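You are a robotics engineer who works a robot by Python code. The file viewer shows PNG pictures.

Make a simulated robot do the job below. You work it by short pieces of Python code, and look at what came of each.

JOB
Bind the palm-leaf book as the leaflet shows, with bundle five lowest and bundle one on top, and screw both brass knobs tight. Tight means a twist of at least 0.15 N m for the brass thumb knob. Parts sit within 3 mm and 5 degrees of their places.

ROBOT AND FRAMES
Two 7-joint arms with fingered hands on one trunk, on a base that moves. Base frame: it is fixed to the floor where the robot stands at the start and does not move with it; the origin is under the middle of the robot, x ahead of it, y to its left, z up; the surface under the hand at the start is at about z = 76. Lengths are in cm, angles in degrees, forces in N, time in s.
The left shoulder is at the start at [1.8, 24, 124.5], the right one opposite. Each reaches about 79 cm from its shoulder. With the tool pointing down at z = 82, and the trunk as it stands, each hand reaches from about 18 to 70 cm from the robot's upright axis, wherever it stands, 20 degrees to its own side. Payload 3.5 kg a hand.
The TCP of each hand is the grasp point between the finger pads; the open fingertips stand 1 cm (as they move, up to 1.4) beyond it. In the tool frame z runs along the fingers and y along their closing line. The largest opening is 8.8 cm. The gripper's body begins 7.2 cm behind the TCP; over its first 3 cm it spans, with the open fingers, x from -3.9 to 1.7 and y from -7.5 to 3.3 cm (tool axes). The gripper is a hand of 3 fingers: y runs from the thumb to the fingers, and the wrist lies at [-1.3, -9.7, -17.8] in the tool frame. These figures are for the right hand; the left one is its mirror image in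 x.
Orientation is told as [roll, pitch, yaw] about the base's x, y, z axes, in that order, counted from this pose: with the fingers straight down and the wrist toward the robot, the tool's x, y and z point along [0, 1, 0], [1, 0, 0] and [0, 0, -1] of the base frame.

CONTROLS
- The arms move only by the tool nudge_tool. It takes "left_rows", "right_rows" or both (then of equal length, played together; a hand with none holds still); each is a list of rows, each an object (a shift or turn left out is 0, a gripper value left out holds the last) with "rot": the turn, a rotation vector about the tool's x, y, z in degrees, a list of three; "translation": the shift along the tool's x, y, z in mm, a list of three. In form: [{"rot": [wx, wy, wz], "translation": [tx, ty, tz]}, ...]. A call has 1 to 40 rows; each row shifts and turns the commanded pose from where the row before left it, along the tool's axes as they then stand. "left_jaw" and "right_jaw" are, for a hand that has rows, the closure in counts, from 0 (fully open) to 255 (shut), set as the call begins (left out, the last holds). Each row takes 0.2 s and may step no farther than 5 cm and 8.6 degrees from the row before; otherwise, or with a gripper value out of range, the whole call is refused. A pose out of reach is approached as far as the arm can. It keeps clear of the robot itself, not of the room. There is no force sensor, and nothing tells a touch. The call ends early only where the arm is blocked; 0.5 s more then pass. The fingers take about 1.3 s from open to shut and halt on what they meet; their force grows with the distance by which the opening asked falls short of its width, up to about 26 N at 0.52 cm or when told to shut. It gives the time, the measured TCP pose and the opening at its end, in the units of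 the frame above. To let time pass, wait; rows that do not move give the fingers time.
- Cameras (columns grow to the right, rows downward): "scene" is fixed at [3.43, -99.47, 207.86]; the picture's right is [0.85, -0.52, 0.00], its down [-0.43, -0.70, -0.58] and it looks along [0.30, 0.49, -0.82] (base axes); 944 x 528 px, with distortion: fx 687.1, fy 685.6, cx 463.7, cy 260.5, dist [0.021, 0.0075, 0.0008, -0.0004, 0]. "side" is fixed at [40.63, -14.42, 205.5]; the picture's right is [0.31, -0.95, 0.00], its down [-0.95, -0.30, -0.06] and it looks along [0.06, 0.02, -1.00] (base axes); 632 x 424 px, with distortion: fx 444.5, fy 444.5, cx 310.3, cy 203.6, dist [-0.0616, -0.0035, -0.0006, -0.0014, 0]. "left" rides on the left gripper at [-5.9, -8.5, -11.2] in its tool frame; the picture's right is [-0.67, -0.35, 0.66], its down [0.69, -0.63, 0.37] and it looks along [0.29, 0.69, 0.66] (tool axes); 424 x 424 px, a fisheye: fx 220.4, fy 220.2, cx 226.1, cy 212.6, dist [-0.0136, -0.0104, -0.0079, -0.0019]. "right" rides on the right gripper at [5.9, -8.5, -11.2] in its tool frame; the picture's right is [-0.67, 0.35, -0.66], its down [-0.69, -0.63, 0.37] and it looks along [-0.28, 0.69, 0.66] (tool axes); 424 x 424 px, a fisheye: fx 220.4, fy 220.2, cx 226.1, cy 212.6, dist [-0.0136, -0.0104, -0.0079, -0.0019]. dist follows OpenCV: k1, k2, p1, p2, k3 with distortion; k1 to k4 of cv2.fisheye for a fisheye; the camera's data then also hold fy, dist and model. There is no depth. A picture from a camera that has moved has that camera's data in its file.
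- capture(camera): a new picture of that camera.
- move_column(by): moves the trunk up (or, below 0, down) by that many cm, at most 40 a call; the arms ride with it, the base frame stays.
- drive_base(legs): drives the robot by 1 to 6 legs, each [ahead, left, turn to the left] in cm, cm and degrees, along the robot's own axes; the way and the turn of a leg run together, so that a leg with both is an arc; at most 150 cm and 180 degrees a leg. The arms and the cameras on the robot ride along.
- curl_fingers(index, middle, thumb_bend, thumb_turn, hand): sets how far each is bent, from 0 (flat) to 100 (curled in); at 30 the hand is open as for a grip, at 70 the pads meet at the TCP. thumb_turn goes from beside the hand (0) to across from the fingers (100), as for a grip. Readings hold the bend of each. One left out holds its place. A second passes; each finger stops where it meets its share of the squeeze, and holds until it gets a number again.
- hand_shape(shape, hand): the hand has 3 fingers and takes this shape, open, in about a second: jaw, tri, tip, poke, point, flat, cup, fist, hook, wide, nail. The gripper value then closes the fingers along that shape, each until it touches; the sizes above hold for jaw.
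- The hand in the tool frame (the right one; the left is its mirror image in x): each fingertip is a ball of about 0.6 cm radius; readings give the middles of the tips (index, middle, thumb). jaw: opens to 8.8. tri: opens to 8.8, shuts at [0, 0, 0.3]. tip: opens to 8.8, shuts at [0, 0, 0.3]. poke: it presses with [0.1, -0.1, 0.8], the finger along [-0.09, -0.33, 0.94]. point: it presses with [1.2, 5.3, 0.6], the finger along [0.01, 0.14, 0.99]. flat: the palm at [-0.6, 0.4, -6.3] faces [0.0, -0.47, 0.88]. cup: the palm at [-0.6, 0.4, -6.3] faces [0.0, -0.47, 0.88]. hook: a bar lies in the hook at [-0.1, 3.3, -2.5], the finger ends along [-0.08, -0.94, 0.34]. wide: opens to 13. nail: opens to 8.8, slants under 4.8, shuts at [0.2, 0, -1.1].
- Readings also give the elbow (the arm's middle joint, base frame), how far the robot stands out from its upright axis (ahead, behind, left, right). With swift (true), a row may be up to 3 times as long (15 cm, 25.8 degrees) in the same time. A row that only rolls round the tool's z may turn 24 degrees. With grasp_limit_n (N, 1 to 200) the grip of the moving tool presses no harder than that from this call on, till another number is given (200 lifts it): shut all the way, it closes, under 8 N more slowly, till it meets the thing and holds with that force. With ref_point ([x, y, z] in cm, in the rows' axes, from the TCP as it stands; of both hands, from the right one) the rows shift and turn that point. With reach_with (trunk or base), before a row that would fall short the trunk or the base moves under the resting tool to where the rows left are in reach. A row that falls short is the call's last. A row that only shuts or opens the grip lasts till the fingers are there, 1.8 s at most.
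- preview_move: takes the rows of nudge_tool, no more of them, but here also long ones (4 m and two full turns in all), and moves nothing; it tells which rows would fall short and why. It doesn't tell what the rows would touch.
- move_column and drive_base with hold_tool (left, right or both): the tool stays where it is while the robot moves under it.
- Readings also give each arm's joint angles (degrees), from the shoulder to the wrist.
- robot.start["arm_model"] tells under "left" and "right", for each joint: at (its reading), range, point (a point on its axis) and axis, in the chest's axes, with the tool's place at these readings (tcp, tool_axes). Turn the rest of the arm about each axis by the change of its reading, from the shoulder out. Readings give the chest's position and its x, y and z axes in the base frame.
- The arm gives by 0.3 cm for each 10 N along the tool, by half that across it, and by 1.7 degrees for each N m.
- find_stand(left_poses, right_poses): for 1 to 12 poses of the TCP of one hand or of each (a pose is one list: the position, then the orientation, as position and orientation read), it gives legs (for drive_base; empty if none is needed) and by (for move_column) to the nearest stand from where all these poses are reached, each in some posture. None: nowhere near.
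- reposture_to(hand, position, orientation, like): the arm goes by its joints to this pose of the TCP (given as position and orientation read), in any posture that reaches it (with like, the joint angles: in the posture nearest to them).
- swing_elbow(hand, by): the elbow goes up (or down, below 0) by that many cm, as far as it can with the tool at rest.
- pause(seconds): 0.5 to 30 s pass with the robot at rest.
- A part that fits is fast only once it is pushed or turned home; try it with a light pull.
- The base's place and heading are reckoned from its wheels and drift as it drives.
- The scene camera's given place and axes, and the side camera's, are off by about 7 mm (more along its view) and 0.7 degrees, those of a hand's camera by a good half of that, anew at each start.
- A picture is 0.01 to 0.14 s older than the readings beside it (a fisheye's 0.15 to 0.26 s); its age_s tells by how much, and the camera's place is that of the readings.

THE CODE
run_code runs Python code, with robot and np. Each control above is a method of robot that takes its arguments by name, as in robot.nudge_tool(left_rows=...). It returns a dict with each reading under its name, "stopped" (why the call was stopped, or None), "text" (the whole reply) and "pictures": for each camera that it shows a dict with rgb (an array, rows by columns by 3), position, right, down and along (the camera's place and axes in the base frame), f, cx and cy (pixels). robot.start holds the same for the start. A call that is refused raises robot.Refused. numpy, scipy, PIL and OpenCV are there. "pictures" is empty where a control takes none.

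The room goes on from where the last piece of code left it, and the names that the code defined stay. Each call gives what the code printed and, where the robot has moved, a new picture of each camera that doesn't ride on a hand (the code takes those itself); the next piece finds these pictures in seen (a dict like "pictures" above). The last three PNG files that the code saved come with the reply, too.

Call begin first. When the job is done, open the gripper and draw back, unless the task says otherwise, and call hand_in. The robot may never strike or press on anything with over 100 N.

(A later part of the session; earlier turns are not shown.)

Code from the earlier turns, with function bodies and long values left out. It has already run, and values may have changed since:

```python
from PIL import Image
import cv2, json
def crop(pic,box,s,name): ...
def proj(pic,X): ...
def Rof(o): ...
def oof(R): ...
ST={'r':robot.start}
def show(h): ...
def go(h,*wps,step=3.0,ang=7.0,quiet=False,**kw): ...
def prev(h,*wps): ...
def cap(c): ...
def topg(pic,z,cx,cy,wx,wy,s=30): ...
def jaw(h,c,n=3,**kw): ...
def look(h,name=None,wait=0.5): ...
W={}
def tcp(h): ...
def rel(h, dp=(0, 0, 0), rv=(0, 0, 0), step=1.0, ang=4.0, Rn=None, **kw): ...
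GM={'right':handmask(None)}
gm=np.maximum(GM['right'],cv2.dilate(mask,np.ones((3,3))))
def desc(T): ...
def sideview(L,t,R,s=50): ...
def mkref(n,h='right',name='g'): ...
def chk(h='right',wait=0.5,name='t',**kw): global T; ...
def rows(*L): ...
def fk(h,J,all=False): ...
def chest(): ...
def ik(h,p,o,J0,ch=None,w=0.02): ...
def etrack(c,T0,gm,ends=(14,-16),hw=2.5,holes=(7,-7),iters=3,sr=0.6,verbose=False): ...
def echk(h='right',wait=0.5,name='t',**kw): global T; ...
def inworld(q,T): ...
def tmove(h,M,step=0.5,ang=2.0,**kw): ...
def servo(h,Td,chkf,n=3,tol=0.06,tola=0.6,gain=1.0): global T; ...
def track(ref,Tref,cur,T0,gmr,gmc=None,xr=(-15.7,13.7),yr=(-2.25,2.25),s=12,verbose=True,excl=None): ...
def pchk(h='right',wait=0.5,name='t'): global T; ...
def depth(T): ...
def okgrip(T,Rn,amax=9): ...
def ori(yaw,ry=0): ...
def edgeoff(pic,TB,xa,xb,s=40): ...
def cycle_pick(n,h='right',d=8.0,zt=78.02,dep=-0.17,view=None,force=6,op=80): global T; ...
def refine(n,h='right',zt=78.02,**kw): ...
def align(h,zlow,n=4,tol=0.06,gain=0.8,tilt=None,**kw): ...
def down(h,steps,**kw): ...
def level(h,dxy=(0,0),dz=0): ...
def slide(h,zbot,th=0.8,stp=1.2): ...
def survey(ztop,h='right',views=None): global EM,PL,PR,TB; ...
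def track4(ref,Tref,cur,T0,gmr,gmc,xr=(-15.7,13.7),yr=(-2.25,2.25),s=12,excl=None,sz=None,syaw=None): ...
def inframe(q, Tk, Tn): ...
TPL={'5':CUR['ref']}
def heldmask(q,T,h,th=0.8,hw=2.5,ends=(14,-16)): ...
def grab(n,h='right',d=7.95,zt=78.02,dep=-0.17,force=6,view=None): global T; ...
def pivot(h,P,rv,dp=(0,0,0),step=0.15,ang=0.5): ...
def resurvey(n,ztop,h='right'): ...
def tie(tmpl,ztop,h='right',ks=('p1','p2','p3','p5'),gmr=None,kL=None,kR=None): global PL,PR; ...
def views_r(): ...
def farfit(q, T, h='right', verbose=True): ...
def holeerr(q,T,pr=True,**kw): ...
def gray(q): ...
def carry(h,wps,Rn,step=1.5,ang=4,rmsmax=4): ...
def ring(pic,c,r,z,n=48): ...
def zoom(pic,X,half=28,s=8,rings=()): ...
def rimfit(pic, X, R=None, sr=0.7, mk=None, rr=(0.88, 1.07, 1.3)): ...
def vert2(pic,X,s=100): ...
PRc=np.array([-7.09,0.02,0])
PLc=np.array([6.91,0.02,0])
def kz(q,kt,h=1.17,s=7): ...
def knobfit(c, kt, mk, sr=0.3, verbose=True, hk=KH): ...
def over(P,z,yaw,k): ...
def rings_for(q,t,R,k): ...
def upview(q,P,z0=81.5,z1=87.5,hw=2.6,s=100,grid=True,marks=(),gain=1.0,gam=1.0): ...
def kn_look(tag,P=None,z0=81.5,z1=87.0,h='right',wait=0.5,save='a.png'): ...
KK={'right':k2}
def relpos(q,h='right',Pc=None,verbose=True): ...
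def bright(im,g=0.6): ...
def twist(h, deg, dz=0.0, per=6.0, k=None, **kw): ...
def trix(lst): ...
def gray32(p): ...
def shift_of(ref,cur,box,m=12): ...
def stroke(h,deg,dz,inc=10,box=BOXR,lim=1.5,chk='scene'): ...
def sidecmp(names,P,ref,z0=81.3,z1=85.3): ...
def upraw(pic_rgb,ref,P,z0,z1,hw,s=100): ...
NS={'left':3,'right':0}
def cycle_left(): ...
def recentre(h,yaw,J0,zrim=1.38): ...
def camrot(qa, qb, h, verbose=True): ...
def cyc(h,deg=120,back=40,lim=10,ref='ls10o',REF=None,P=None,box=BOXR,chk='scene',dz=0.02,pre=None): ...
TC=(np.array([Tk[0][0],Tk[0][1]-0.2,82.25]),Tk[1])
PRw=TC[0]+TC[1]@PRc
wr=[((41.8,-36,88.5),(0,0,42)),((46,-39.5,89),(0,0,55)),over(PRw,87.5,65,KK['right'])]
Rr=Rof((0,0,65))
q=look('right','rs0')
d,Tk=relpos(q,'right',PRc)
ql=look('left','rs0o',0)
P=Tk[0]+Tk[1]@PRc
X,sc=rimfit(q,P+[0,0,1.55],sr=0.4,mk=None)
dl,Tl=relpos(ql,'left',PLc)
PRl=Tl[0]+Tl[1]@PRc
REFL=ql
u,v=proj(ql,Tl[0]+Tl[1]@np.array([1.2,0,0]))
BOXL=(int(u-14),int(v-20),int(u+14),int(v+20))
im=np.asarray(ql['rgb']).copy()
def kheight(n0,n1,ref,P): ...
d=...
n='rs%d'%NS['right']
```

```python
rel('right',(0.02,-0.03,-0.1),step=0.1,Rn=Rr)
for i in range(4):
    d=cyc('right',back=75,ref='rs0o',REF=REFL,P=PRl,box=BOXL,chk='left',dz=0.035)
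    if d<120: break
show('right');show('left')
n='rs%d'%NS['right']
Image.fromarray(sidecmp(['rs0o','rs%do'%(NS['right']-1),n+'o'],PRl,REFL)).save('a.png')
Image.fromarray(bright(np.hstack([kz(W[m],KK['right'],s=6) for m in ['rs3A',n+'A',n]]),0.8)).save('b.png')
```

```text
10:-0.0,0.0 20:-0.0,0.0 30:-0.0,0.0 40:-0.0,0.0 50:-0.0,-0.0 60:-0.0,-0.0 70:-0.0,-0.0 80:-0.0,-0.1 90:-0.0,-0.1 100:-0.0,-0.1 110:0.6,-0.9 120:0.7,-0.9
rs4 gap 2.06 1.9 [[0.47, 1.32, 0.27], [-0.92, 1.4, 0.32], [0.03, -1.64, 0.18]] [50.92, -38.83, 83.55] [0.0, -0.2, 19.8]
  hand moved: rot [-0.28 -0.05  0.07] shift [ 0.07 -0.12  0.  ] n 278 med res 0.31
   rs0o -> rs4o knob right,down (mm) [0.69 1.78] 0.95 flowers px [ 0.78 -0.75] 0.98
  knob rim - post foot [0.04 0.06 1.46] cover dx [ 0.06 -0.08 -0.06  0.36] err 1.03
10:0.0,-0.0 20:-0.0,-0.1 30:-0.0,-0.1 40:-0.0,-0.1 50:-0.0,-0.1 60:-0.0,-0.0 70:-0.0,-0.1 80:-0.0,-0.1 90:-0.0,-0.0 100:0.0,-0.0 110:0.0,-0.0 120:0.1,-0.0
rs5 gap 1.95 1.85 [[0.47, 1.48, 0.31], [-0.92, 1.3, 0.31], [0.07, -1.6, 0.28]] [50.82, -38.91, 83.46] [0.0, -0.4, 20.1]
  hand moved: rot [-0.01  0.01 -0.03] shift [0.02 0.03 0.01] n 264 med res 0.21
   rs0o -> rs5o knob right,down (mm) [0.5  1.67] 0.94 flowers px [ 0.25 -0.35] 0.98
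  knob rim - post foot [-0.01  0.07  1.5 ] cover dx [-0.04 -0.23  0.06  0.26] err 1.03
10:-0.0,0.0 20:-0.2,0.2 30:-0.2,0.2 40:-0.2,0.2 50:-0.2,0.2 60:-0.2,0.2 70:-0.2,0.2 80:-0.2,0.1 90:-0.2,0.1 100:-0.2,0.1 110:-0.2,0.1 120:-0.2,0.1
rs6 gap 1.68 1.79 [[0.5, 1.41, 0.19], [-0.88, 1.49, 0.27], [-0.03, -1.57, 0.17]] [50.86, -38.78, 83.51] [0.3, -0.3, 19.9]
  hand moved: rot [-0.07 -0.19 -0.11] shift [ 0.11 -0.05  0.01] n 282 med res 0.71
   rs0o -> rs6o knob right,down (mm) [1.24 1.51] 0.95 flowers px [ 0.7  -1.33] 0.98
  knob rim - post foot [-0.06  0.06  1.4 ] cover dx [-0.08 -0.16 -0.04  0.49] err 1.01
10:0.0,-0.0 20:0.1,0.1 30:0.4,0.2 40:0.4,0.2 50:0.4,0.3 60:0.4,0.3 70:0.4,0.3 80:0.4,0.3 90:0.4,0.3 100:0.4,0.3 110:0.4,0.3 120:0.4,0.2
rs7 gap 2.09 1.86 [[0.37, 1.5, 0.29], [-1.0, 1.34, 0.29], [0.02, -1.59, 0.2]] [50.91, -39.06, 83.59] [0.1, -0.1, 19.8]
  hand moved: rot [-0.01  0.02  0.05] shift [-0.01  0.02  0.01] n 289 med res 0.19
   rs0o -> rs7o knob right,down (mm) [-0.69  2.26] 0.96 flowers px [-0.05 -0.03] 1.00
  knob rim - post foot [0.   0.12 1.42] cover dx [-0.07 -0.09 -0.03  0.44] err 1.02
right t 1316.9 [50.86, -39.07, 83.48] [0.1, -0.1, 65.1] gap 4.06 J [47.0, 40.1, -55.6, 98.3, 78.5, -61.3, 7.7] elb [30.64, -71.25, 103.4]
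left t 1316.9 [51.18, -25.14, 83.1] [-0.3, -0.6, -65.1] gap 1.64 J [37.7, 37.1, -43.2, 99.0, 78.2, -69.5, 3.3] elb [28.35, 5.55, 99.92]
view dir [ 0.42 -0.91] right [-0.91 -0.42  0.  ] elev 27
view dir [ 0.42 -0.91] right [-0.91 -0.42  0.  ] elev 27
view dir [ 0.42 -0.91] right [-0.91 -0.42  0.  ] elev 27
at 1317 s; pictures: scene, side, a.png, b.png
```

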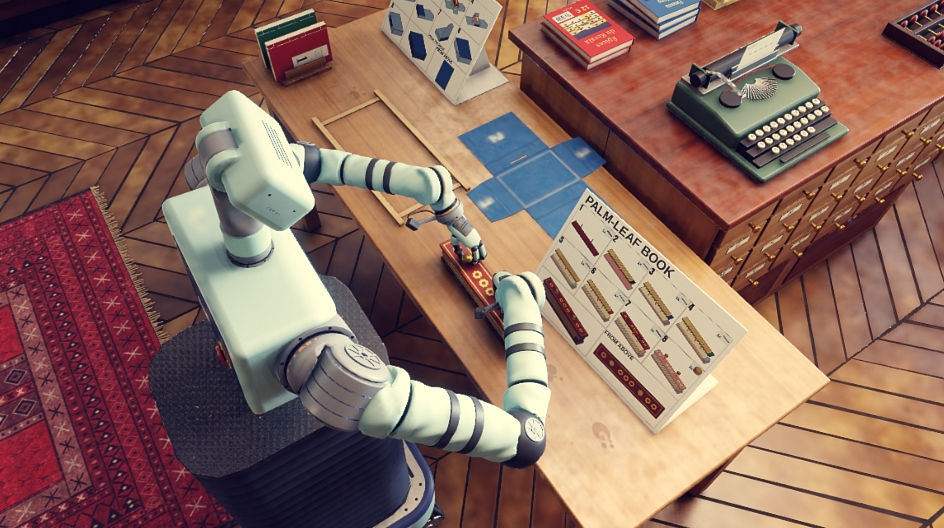

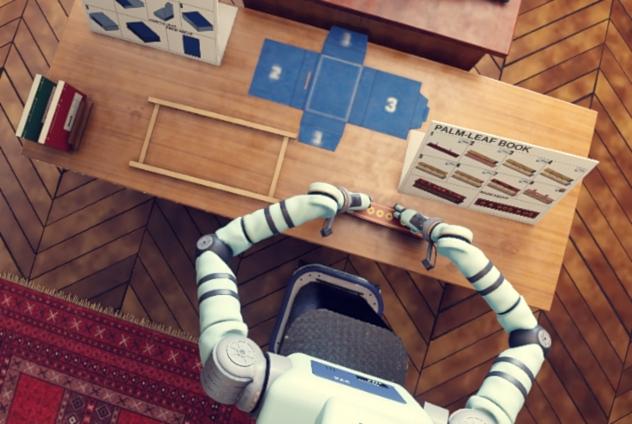

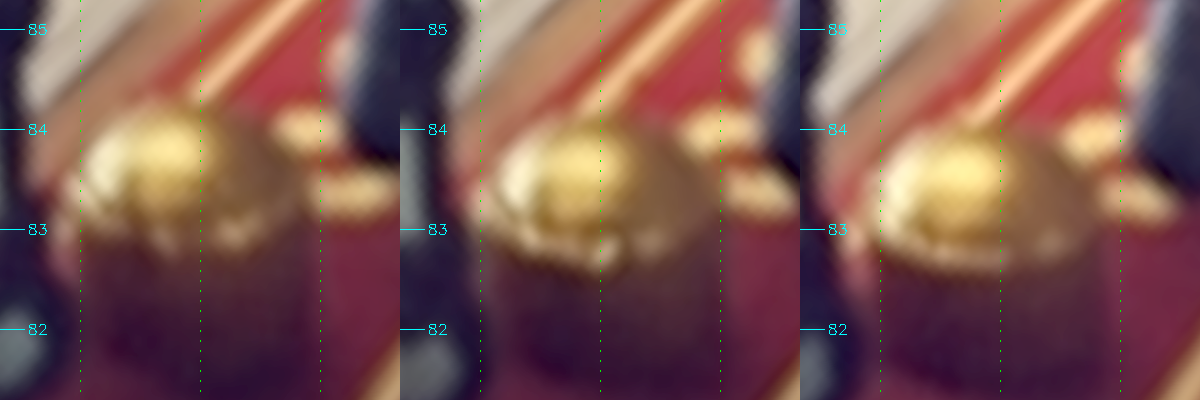

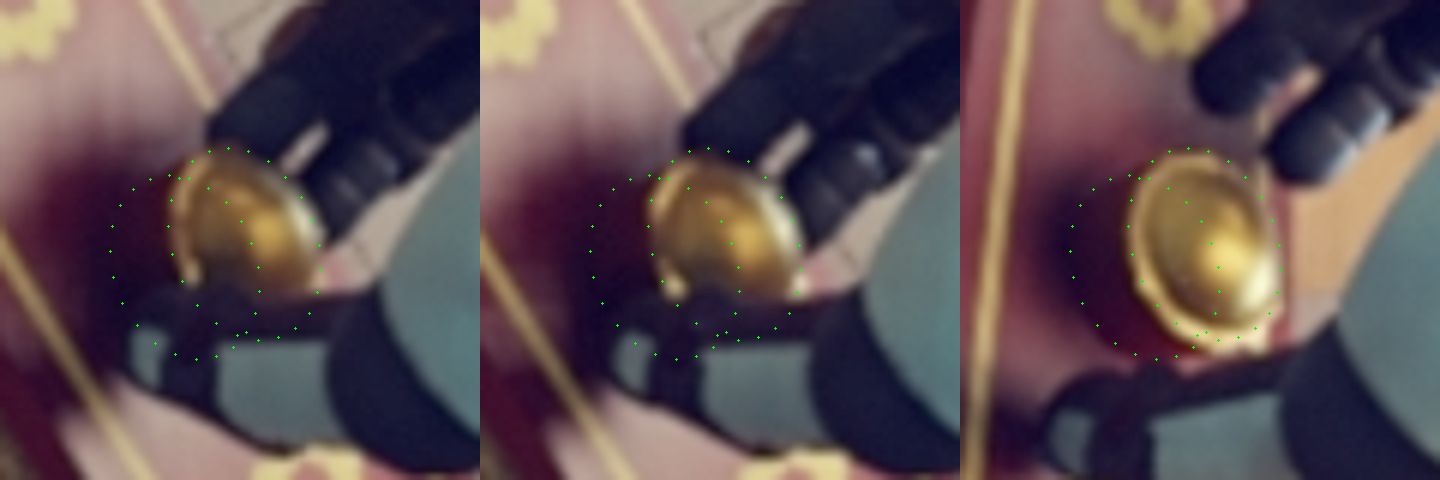

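```python
JR=[31,17,-21,102,76,-101,6]
q,d,Tk=recentre('right',65,JR,zrim=1.33)
if np.linalg.norm(d[:2])>0.08: rel('right',(-d[0],-d[1],0),step=0.1,Rn=Rr)
for i in range(3):
    d=cyc('right',back=75,ref='rs0o',REF=REFL,P=PRl,box=BOXL,chk='left',dz=0.03)
    if d<120: break
show('right');show('left')
n='rs%d'%NS['right']
Image.fromarray(sidecmp(['rs0o','rs%do'%(NS['right']-1),n+'o'],PRl,REFL)).save('a.png')
Image.fromarray(bright(np.hstack([kz(W[m],KK['right'],s=6) for m in ['rs7A',n+'A',n]]),0.8)).save('b.png')
```

```text
knob rim - post foot [0.01 0.12 1.42] cover dx [-0.07 -0.09 -0.02  0.44] err 1.01
right t 1319.7 [50.66, -39.08, 87.35] [0.0, -0.2, 65.2] gap 4.07 J [32.1, 19.5, -23.7, 102.1, 77.5, -98.2, 6.0] elb [25.69, -63.96, 95.33]
  knob rim - post foot [-0.14  0.02  5.37] cover dx [ 0.09 -0.21 -0.16  0.46] err 1.04
  knob rim - post foot [ 0.06 -0.03  3.21] cover dx [ 0.15 -0.14 -0.01  0.4 ] err 1.06
  knob rim - post foot [0.05 0.02 1.3 ] cover dx [ 0.01 -0.18  0.01  0.43] err 1.04
10:-0.0,-0.0 20:-0.0,0.0 30:-0.0,0.0 40:-0.0,0.0 50:-0.0,0.0 60:-0.0,0.0 70:-0.1,-0.0 80:-0.0,-0.1 90:-0.1,-0.1 100:-0.0,-0.1 110:-0.1,-0.1 120:-0.1,-0.2
rs8 gap 1.92 1.77 [[0.48, 1.45, 0.26], [-0.96, 1.48, 0.33], [0.0, -1.49, 0.19]] [50.91, -38.88, 83.49] [0.2, 0.1, 19.9]
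  hand moved: rot [-0.14 -0.04  0.  ] shift [ 0.08 -0.11 -0.01] n 240 med res 0.21
   rs0o -> rs8o knob right,down (mm) [0.34 2.41] 0.93 flowers px [ 0.48 -0.62] 0.97
  knob rim - post foot [-0.01  0.14  1.24] cover dx [ 0.03 -0.11 -0.1   0.52] err 1.03
10:0.0,0.0 20:0.0,0.0 30:0.3,0.3 40:0.3,0.3 50:0.3,0.3 60:0.3,0.3 70:0.3,0.3 80:0.3,0.3 90:0.3,0.4 100:0.3,0.3 110:0.3,0.3 120:0.3,0.3
rs9 gap 1.85 1.71 [[0.52, 1.56, 0.26], [-1.05, 1.35, 0.25], [0.04, -1.47, 0.4]] [50.78, -39.01, 83.39] [0.1, -0.1, 20.4]
  hand moved: rot [-0.01 -0.   -0.46] shift [ 0.18 -0.04 -0.01] n 236 med res 0.23
   rs0o -> rs9o knob right,down (mm) [-1.15  2.64] 0.93 flowers px [-0.21  0.03] 0.99
  knob rim - post foot [-0.02  0.08  1.31] cover dx [-0.04 -0.17 -0.02  0.58] err 1.02
BOOK MOVES 0.9912402629852295
10:-0.0,-0.0 20:-0.0,0.0 30:-0.0,0.0 40:0.4,-0.2 50:0.4,-0.3 60:0.4,-0.3 70:0.4,-0.3 80:0.6,-0.7 90:0.3,-0.3 100:0.4,-0.4 110:-0.1,-3.7
rs10 gap 1.62 1.38 [[0.52, 0.99, 0.35], [-1.01, 1.33, 0.49], [-0.01, -0.79, -0.01]] [50.97, -39.0, 84.18] [-0.1, -0.5, 29.7]
  hand moved: rot [0.23 0.9  0.23] shift [-0.21  0.18 -0.58] n 259 med res 1.19
   rs0o -> rs10o knob right,down (mm) [ 5.5 -6. ] 0.87 flowers px [11.21  2.92] 0.59
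  knob rim - post foot [-0.23 -0.55  1.57] cover dx [ 0.14  0.46 -0.35  1.68] err 1.34
right t 1384.4 [50.9, -39.05, 83.34] [-0.1, -0.2, 64.9] gap 4.1 J [34.8, 28.4, -36.3, 98.2, 75.6, -79.5, 2.9] elb [26.72, -67.58, 97.34]
left t 1384.4 [51.2, -25.05, 82.72] [0.0, -0.1, -64.8] gap 0.0 J [37.7, 37.0, -43.5, 98.8, 77.5, -69.8, 3.6] elb [28.1, 5.46, 99.9]
view dir [ 0.42 -0.91] right [-0.91 -0.42  0.  ] elev 27
view dir [ 0.42 -0.91] right [-0.91 -0.42  0.  ] elev 27
view dir [ 0.42 -0.91] right [-0.91 -0.42  0.  ] elev 27
at 1384 s; pictures: scene, side, a.png, b.png
```

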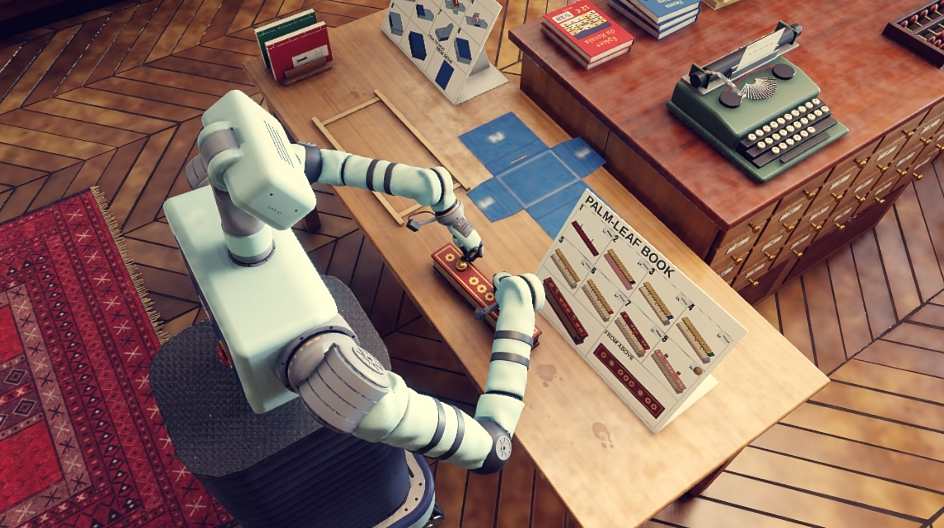

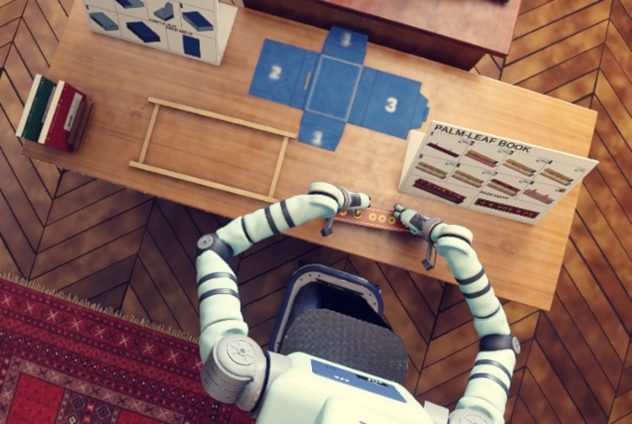

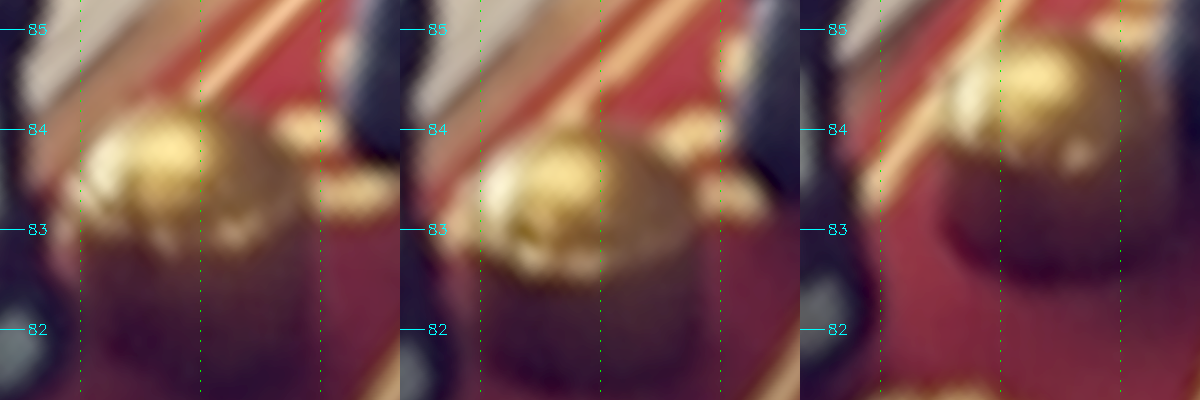

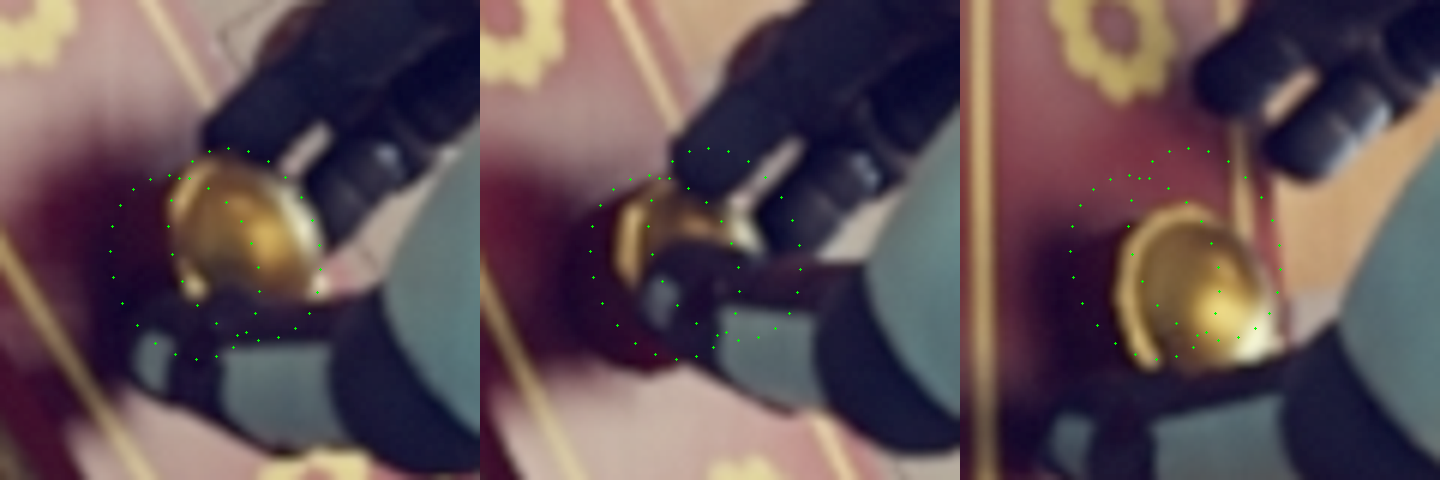

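```python
qr=look('right','x1r',0);ql=look('left','x1l',0)
Image.fromarray(np.hstack([np.asarray(Image.fromarray(p['rgb']).resize((760,760),Image.BICUBIC)) for p in (qr,ql)])).save('a.png')
Image.fromarray(np.hstack([np.asarray(Image.fromarray(W[n]['rgb']).resize((500,500),Image.BICUBIC)) for n in ('rs9A','rs10A','rs10B')])).save('b.png')
crop(cap('scene'),(400,200,580,380),5,'c.png')
print(ST['r']['left_fingertips'],ST['r']['left_bend'])
```

```text
[[-0.4, -0.91, -0.18], [0.99, -0.09, -0.03], [0.25, 1.1, -0.57]] [75.0, 73.0, 81.0, 100.0]
at 1384 s; pictures: a.png, b.png, c.png
```

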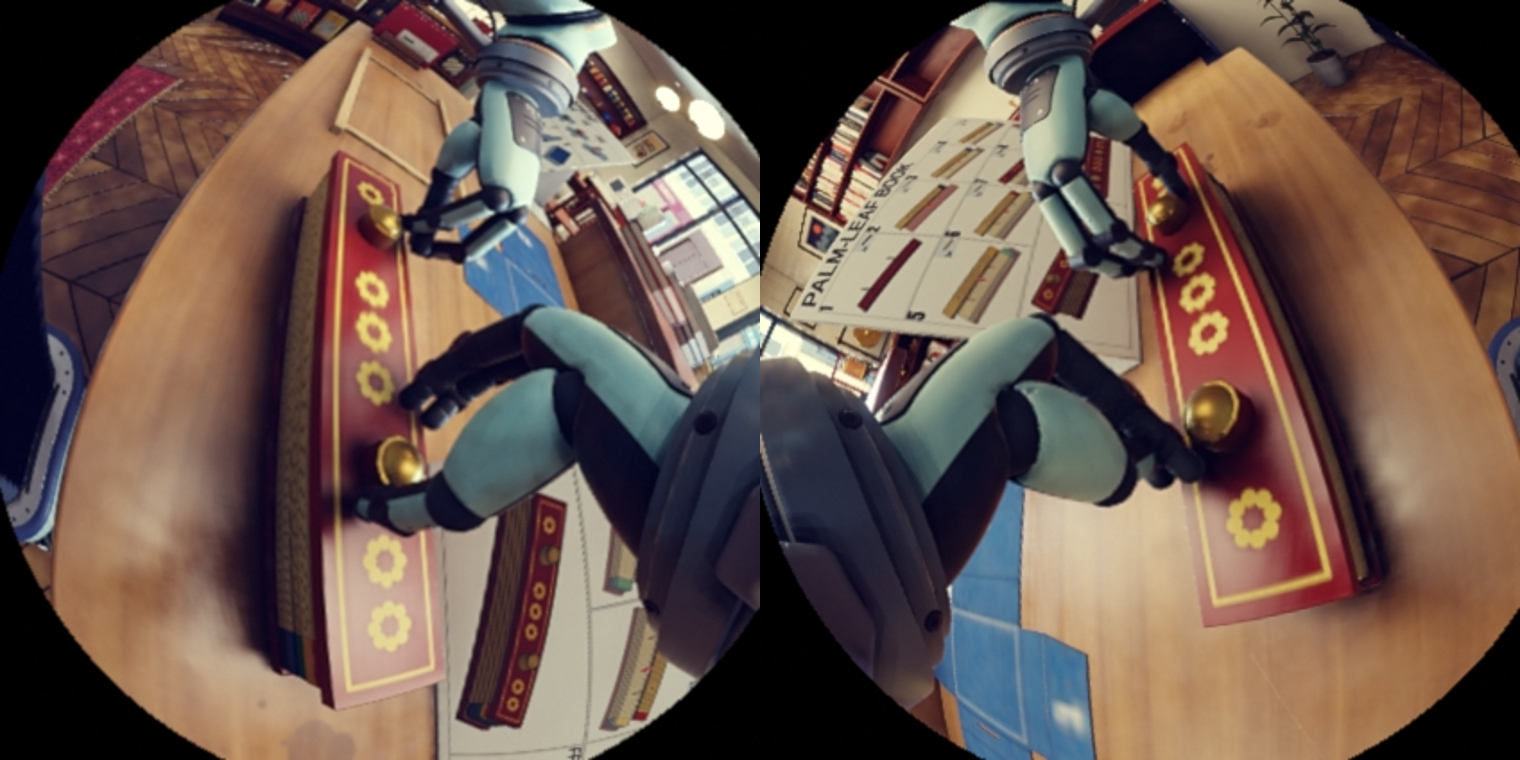

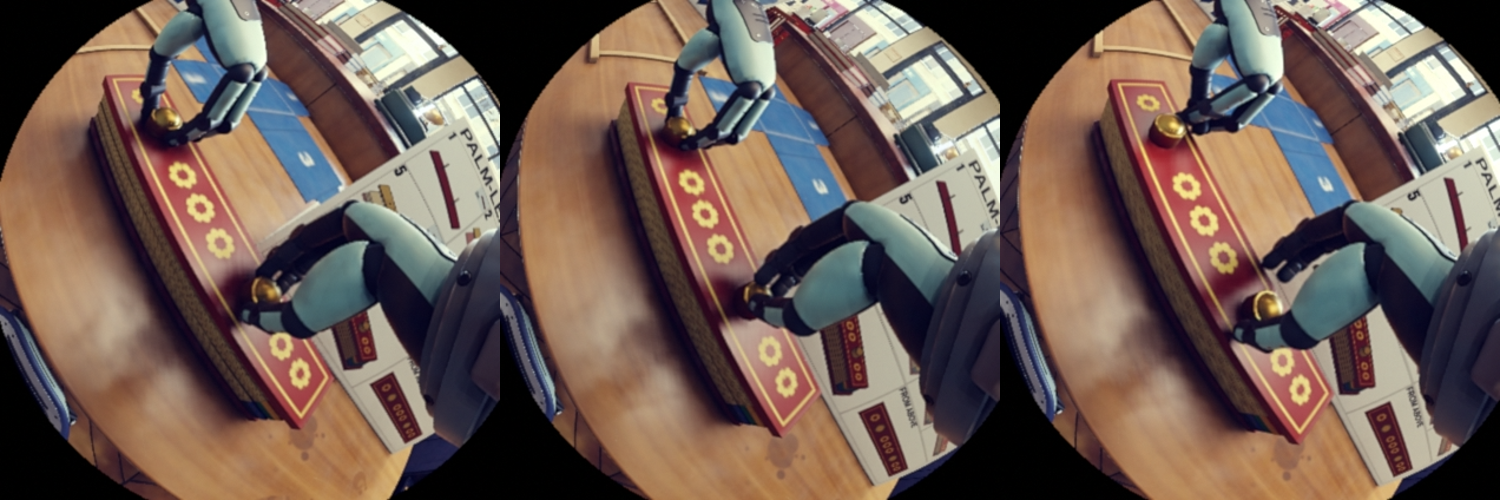

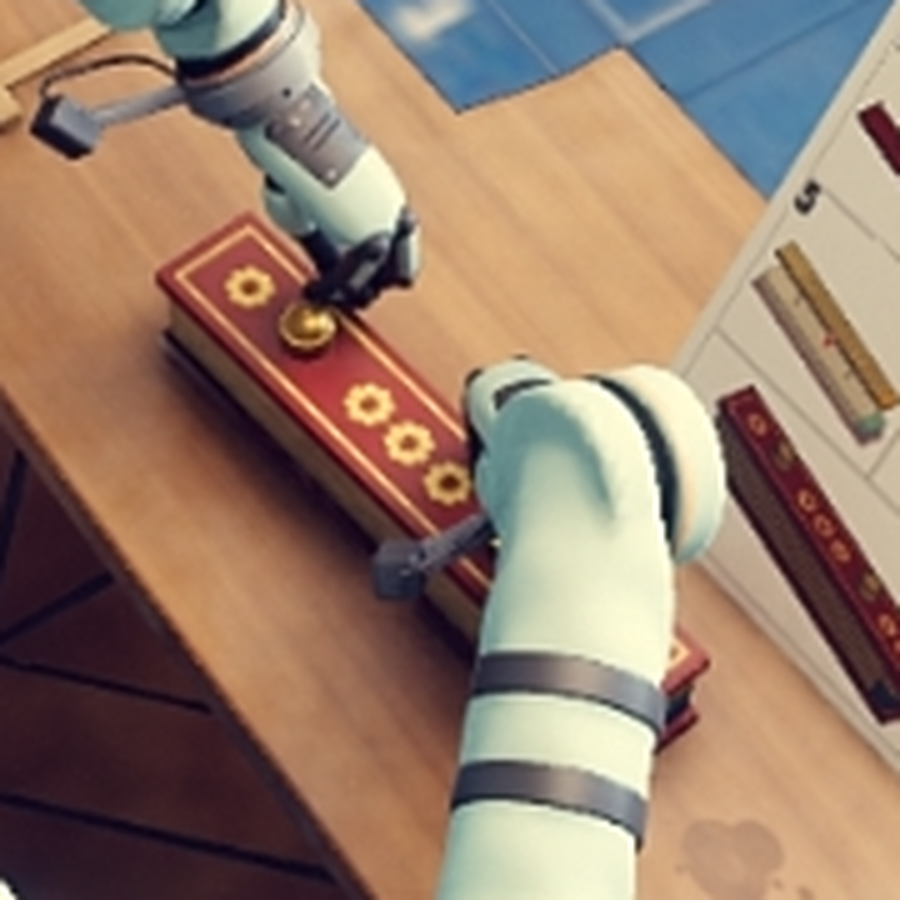

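```python
rel('left',(0.5,0.2,4.5),step=0.8,Rn=Rof((0,0,-65)))
rel('right',(0,-0.3,4.5),step=0.8,Rn=Rof((0,0,65)))
jaw('left',135,n=6)
show('left');show('right')
qr=look('right','x2r');ql=look('left','x2l',0)
T0=(np.array([49.7,-32.5,82.25]),Rof((0,0,8.0)))
res={}
for h,q in (('right',qr),('left',ql)):
    best=None
    for dxx in (-0.5,0,0.5):
        for yw in (6.5,8,9.5):
            Tk,dx,err=track4(*TPL['c'],q,(T0[0]+[dxx,0,0],Rof((0,0,yw))),gm,GM[h])
            if best is None or err<best[0]: best=(err,Tk)
    res[h]=best[1];print(h,best[0],best[1][0],oof(best[1][1]))
Image.fromarray(np.hstack([np.asarray(topg(q,82.25,50,-32,14,38,20)) for q in (qr,ql)]) if False else np.hstack([np.asarray(Image.fromarray(p['rgb']).resize((700,700),Image.BICUBIC)) for p in (qr,ql)])).save('a.png')
```

```text
jaw 135 gap 4.09 [[-0.57, 2.68, 0.31], [0.97, 2.7, 0.3], [0.06, -2.71, 0.18]] [51.0, 51.0, 51.0, 100.0]
left t 1389.9 [51.57, -25.02, 86.87] [0.0, -0.1, -64.8] gap 4.09 J [41.1, 39.2, -41.9, 102.6, 81.9, -74.8, 8.7] elb [29.55, 5.97, 101.55]
right t 1389.9 [50.85, -39.4, 87.89] [-0.1, -0.2, 64.9] gap 4.1 J [37.9, 30.9, -34.7, 103.3, 80.6, -85.6, 9.5] elb [27.98, -68.93, 98.75]
right 0.6985359787940979 [ 49.69 -33.22  82.18] [0.   0.   7.31]
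left 0.7449798583984375 [ 49.67 -32.92  82.14] [0.   0.   7.11]
at 1390 s; pictures: scene, side, a.png
```

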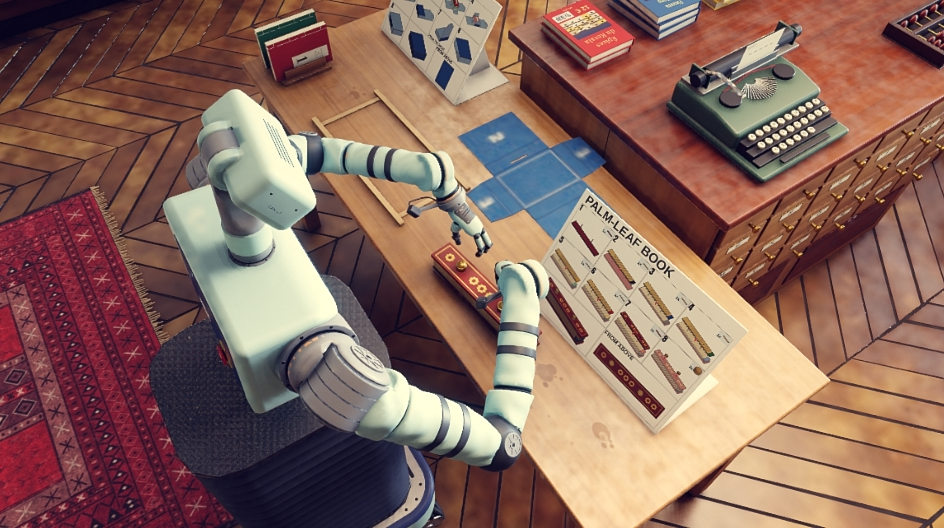

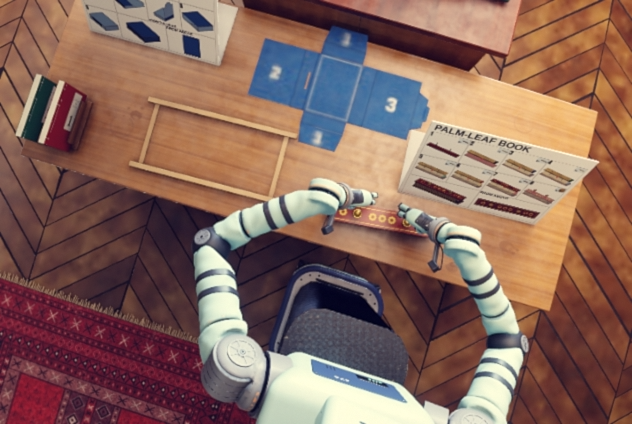

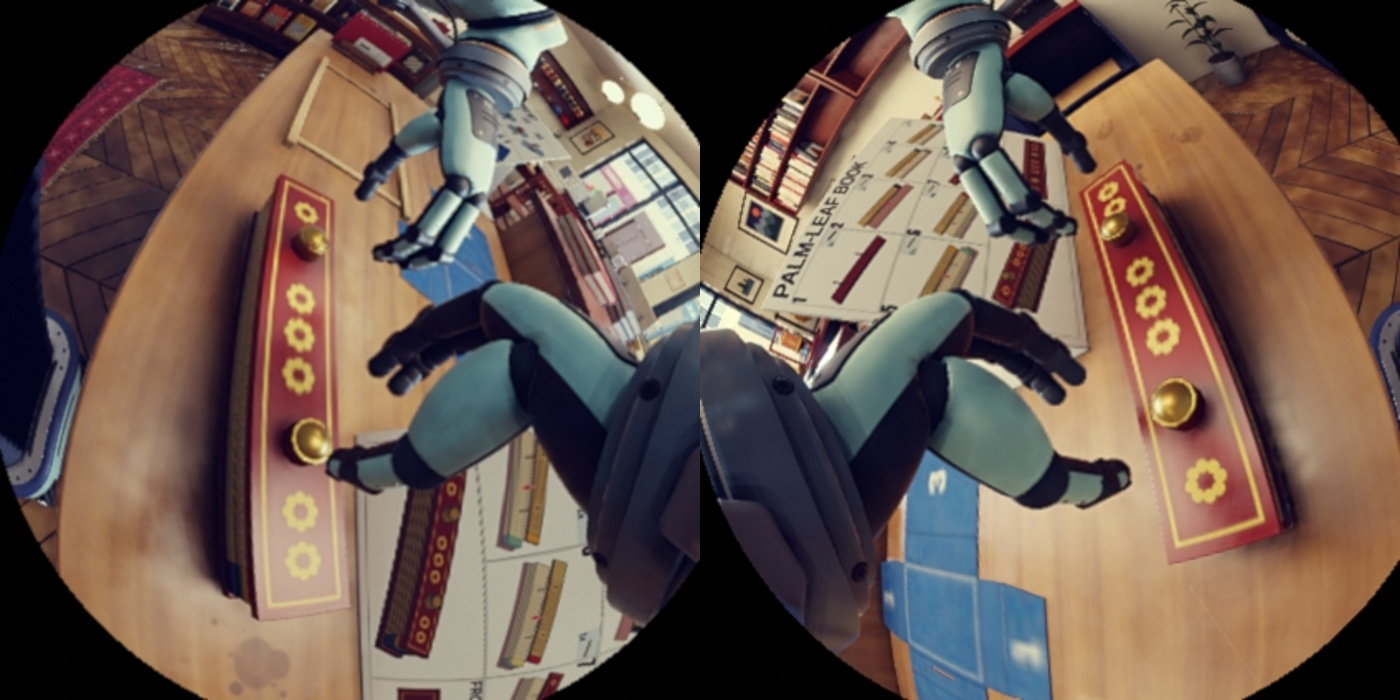

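```python
TC=(np.array([49.68,-33.15,82.25]),Rof((0,0,7.2)))
go('right',((51,-42,90),(0,0,65)),step=2,quiet=True)
G=TC[0]+TC[1]@np.array([11.3,0,0])+[0,0.2,0];print(G)
jaw('left',45,grasp_limit_n=15)
wl=[((50,-22.5,88),(0,0,-30)),((G[0],G[1],87),(0,0,7.2))]
prev('left',*wl,((G[0],G[1],80.3),(0,0,7.2)));go('left',*wl,step=2,ang=6)
q=look('left','an0')
Tk,dx,err=track4(*TPL['c'],q,TC,gm,GM['left']);t,R=q['tcp'];print(dx,err,'tcp in cover frame',Tk[1].T@(t-Tk[0]))
Image.fromarray(q['rgb']).resize((760,760),Image.BICUBIC).save('a.png')
```

```text
[ 48.26 -21.74  82.25]
jaw 45 gap 7.21 [[-0.48, 4.18, 0.39], [1.06, 4.24, 0.31], [0.03, -4.34, 0.27]] [37.0, 38.0, 38.0, 98.0]
every row is in reach
left fingertips at the last pose, as now bent (base frame): [[52.6, -21.6, 80.0], [52.4, -20.1, 80.1], [44.1, -22.2, 80.2]]
left t 1395.6 [48.26, -21.67, 87.07] [-0.1, -0.1, 7.1] gap 7.21 J [26.4, 24.5, -38.1, 120.6, 44.3, -122.1, 98.7] elb [23.42, 0.58, 94.25]
[-0.06  0.18 -0.2  -0.21] 0.9080756902694702 tcp in cover frame [11.43  0.09 -4.95]
at 1396 s; pictures: scene, side, a.png
```

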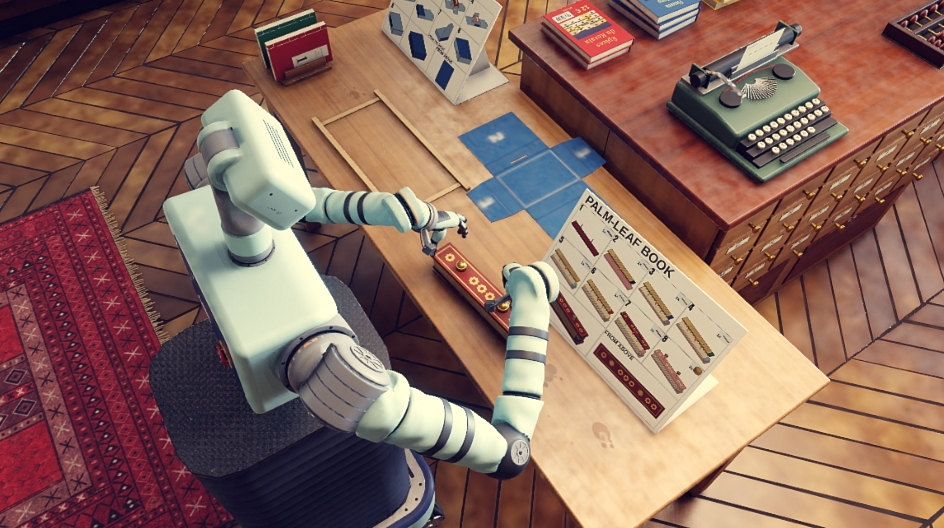

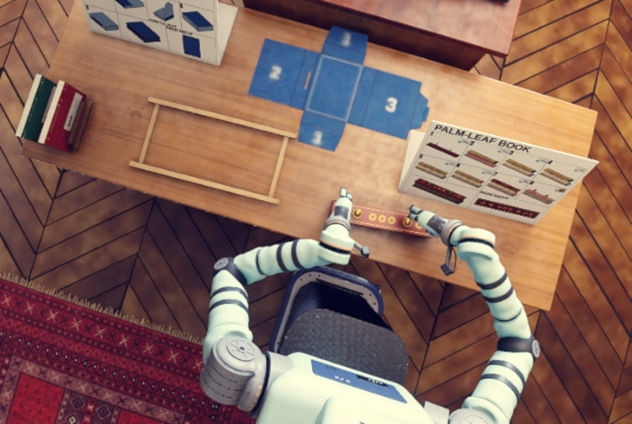

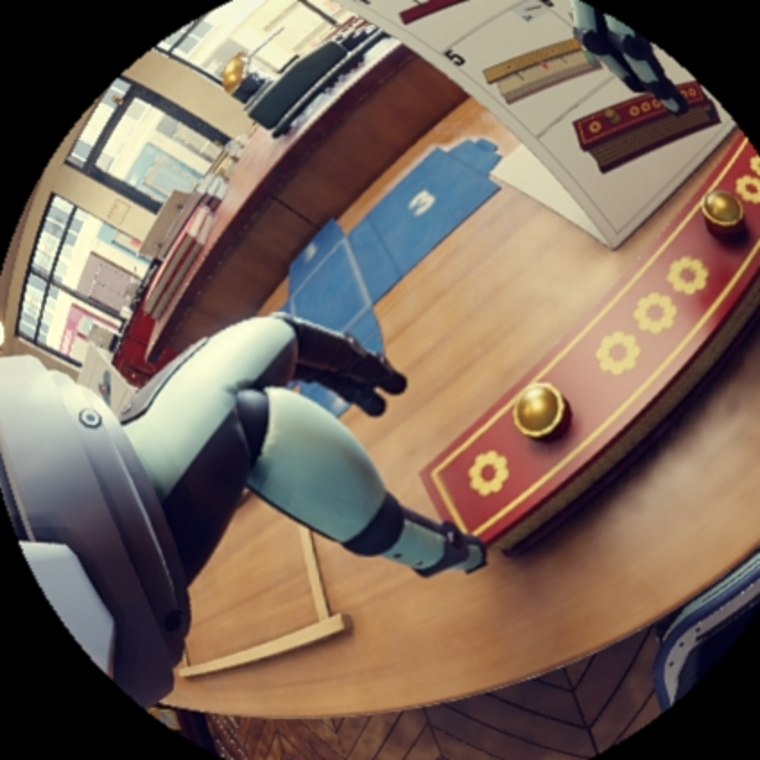

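```python
Ra=Rof((0,0,7.2))
rel('left',(-0.1,0,-6.7),step=1.0,Rn=Ra);show('left')
jaw('left',85,n=3,grasp_limit_n=15);jaw('left',255,n=5,grasp_limit_n=15)
def coverpose(h,T=None,name=None):
    q=look(h,name);Tk,dx,err=track4(*TPL['c'],q,TC if T is None else T,gm,GM[h]);print(h,'cover',Tk[0].round(2),'yaw %.2f'%oof(Tk[1])[2],'err %.2f'%err);return Tk,q
Tk,qr=coverpose('right');ql=look('left','an1',0)
Image.fromarray(np.hstack([np.asarray(Image.fromarray(p['rgb']).resize((700,700),Image.BICUBIC)) for p in (qr,ql)])).save('a.png')
```

```text
left t 1398.0 [48.23, -21.61, 80.49] [0.0, -0.1, 7.0] gap 7.21 J [25.1, 27.8, -45.9, 112.4, 33.6, -105.2, 97.3] elb [22.65, 2.37, 94.46]
jaw 85 gap 5.81 [[-0.49, 3.48, 0.38], [0.93, 3.49, 0.24], [0.03, -3.57, 0.18]] [43.0, 43.0, 44.0, 99.0]
jaw 255 gap 4.54 [[-0.52, 2.54, 0.33], [0.87, 2.49, 0.43], [0.05, -3.34, 0.29]] [52.0, 52.0, 46.0, 99.0]
right cover [ 49.7  -33.16  82.32] yaw 8.16 err 0.73
at 1402 s; pictures: scene, side, a.png
```

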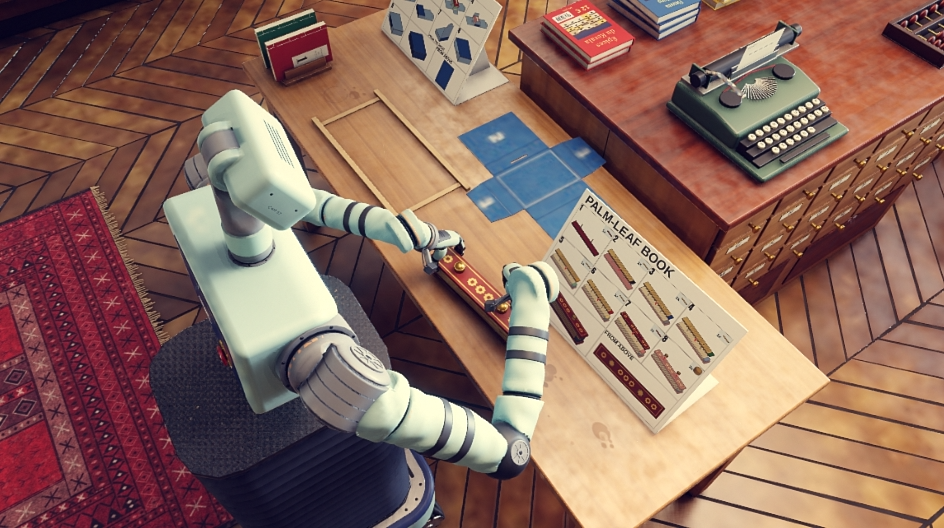

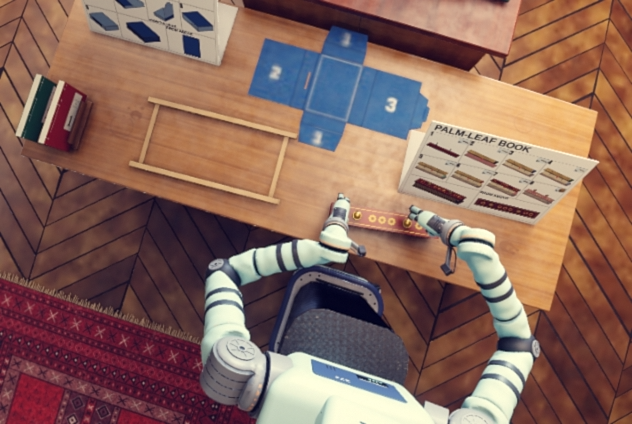

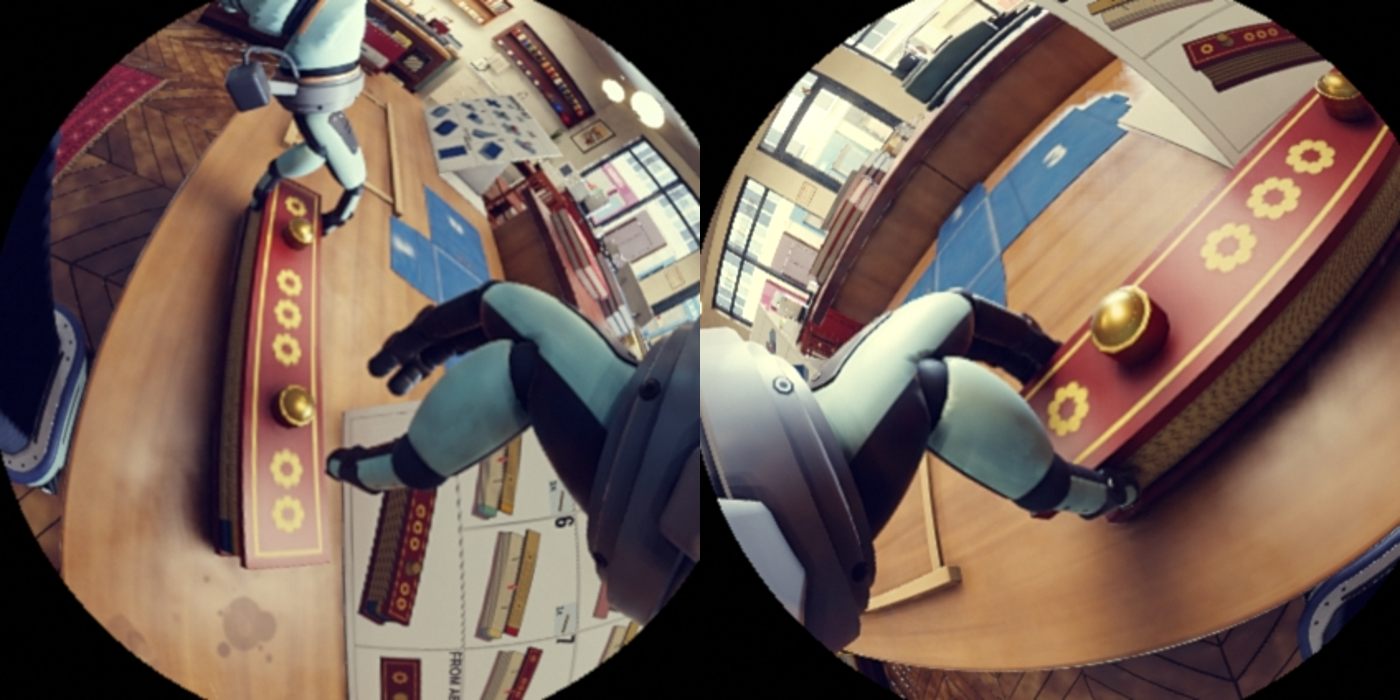

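```python
rel('left',(1.84,1.07,0),rv=(0,0,-6.3),step=0.25,ang=1.0,Rn=Ra);show('left')
Tk,qr=coverpose('right',(np.array([50.3,-32.2,82.25]),Rof((0,0,2.5))));ql=look('left','an2',0)
print(ST['r']['left_fingertips'])
Image.fromarray(np.hstack([np.asarray(Image.fromarray(p['rgb']).resize((700,700),Image.BICUBIC)) for p in (qr,ql)])).save('a.png')
```

```text
left t 1404.1 [50.1, -20.59, 80.21] [0.3, 0.0, 0.8] gap 4.41 J [27.9, 32.4, -46.2, 110.3, 35.8, -96.0, 89.2] elb [24.24, 3.94, 96.03]
right cover [ 50.45 -32.39  82.32] yaw 3.18 err 0.74
[[-0.59, 2.32, 0.34], [0.9, 2.27, 0.36], [-0.2, -3.71, 0.2]]
at 1405 s; pictures: scene, side, a.png
```

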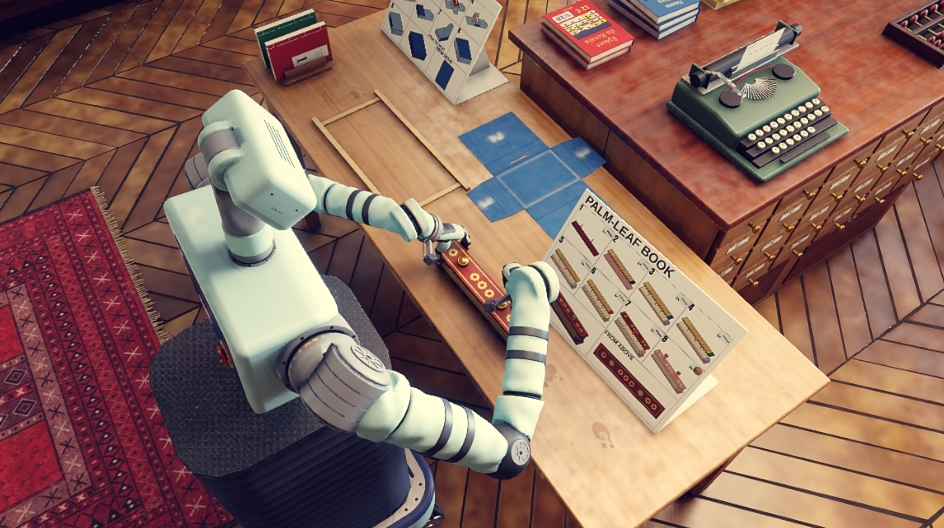

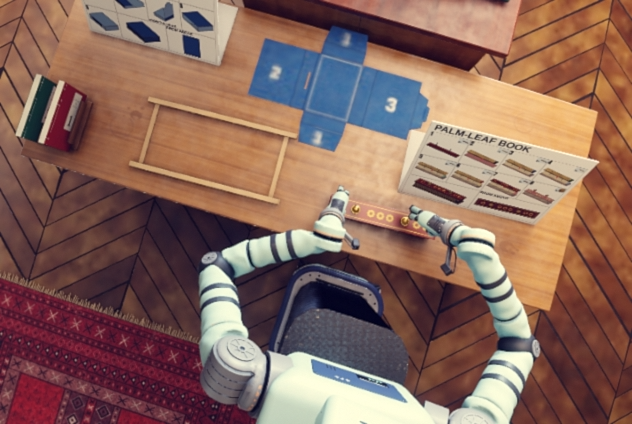

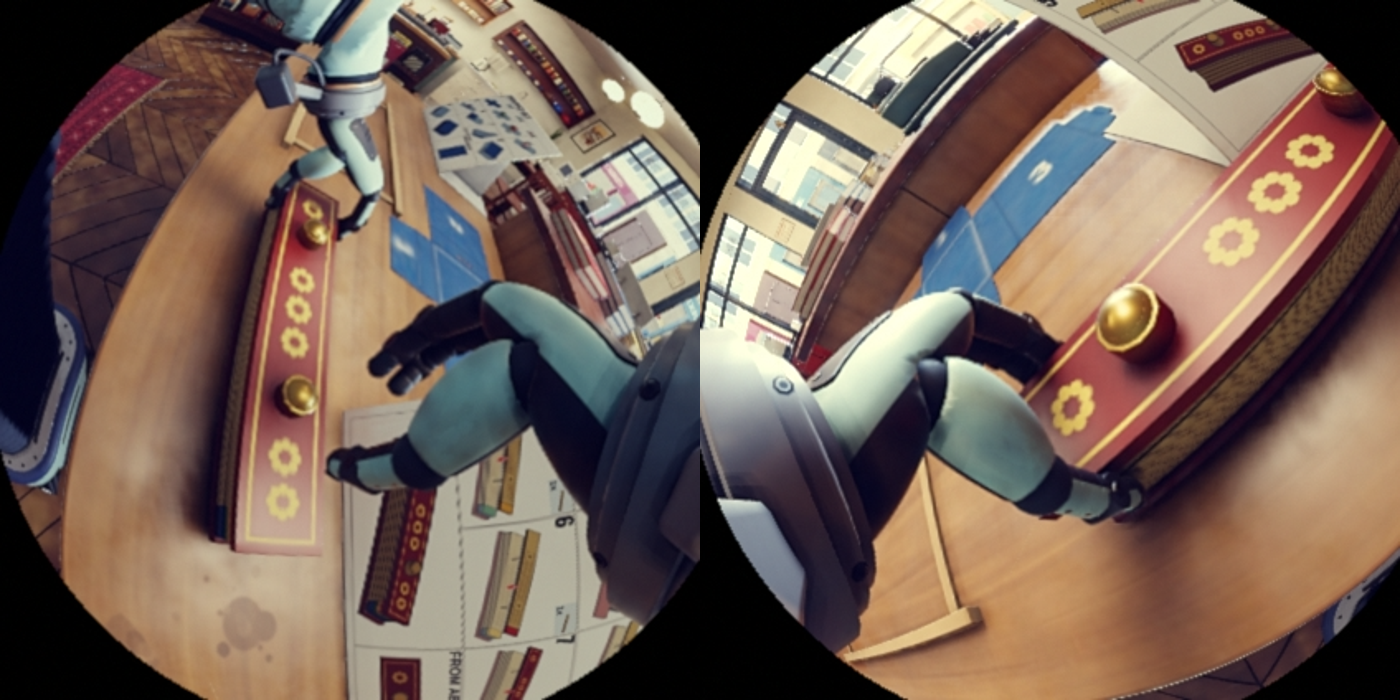

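```python
jaw('left',135,n=5,grasp_limit_n=200)
Tk,qr=coverpose('right',Tk)
t0=look('left','an3')
rel('left',(0,0,-0.35),step=0.1,Rn=Rof((0,0,0.8)))
t1=look('left','an4');camrot(t0,t1,'left');print(ST['r']['left_fingertips'],ST['r']['left_finger_gap'])
Tk,qr=coverpose('right',Tk)
TC=(np.array([Tk[0][0],Tk[0][1],82.25]),Tk[1])
Image.fromarray(np.hstack([np.asarray(Image.fromarray(p['rgb']).resize((700,700),Image.BICUBIC)) for p in (qr,t1)])).save('a.png')
```

```text
jaw 135 gap 4.22 [[-0.48, 2.62, 0.4], [0.96, 2.58, 0.24], [-0.07, -3.02, 0.21]] [52.0, 51.0, 52.0, 99.0]
right cover [ 50.57 -32.35  82.3 ] yaw 2.42 err 0.74
  hand moved: rot [ 0.   -0.15  0.01] shift [-0.03 -0.04 -0.03] n 198 med res 0.17
[[-0.51, 2.75, 0.36], [0.92, 2.77, 0.25], [-0.16, -3.0, 0.2]] 4.4
right cover [ 50.65 -32.34  82.28] yaw 2.39 err 0.75
at 1410 s; pictures: scene, side, a.png
```

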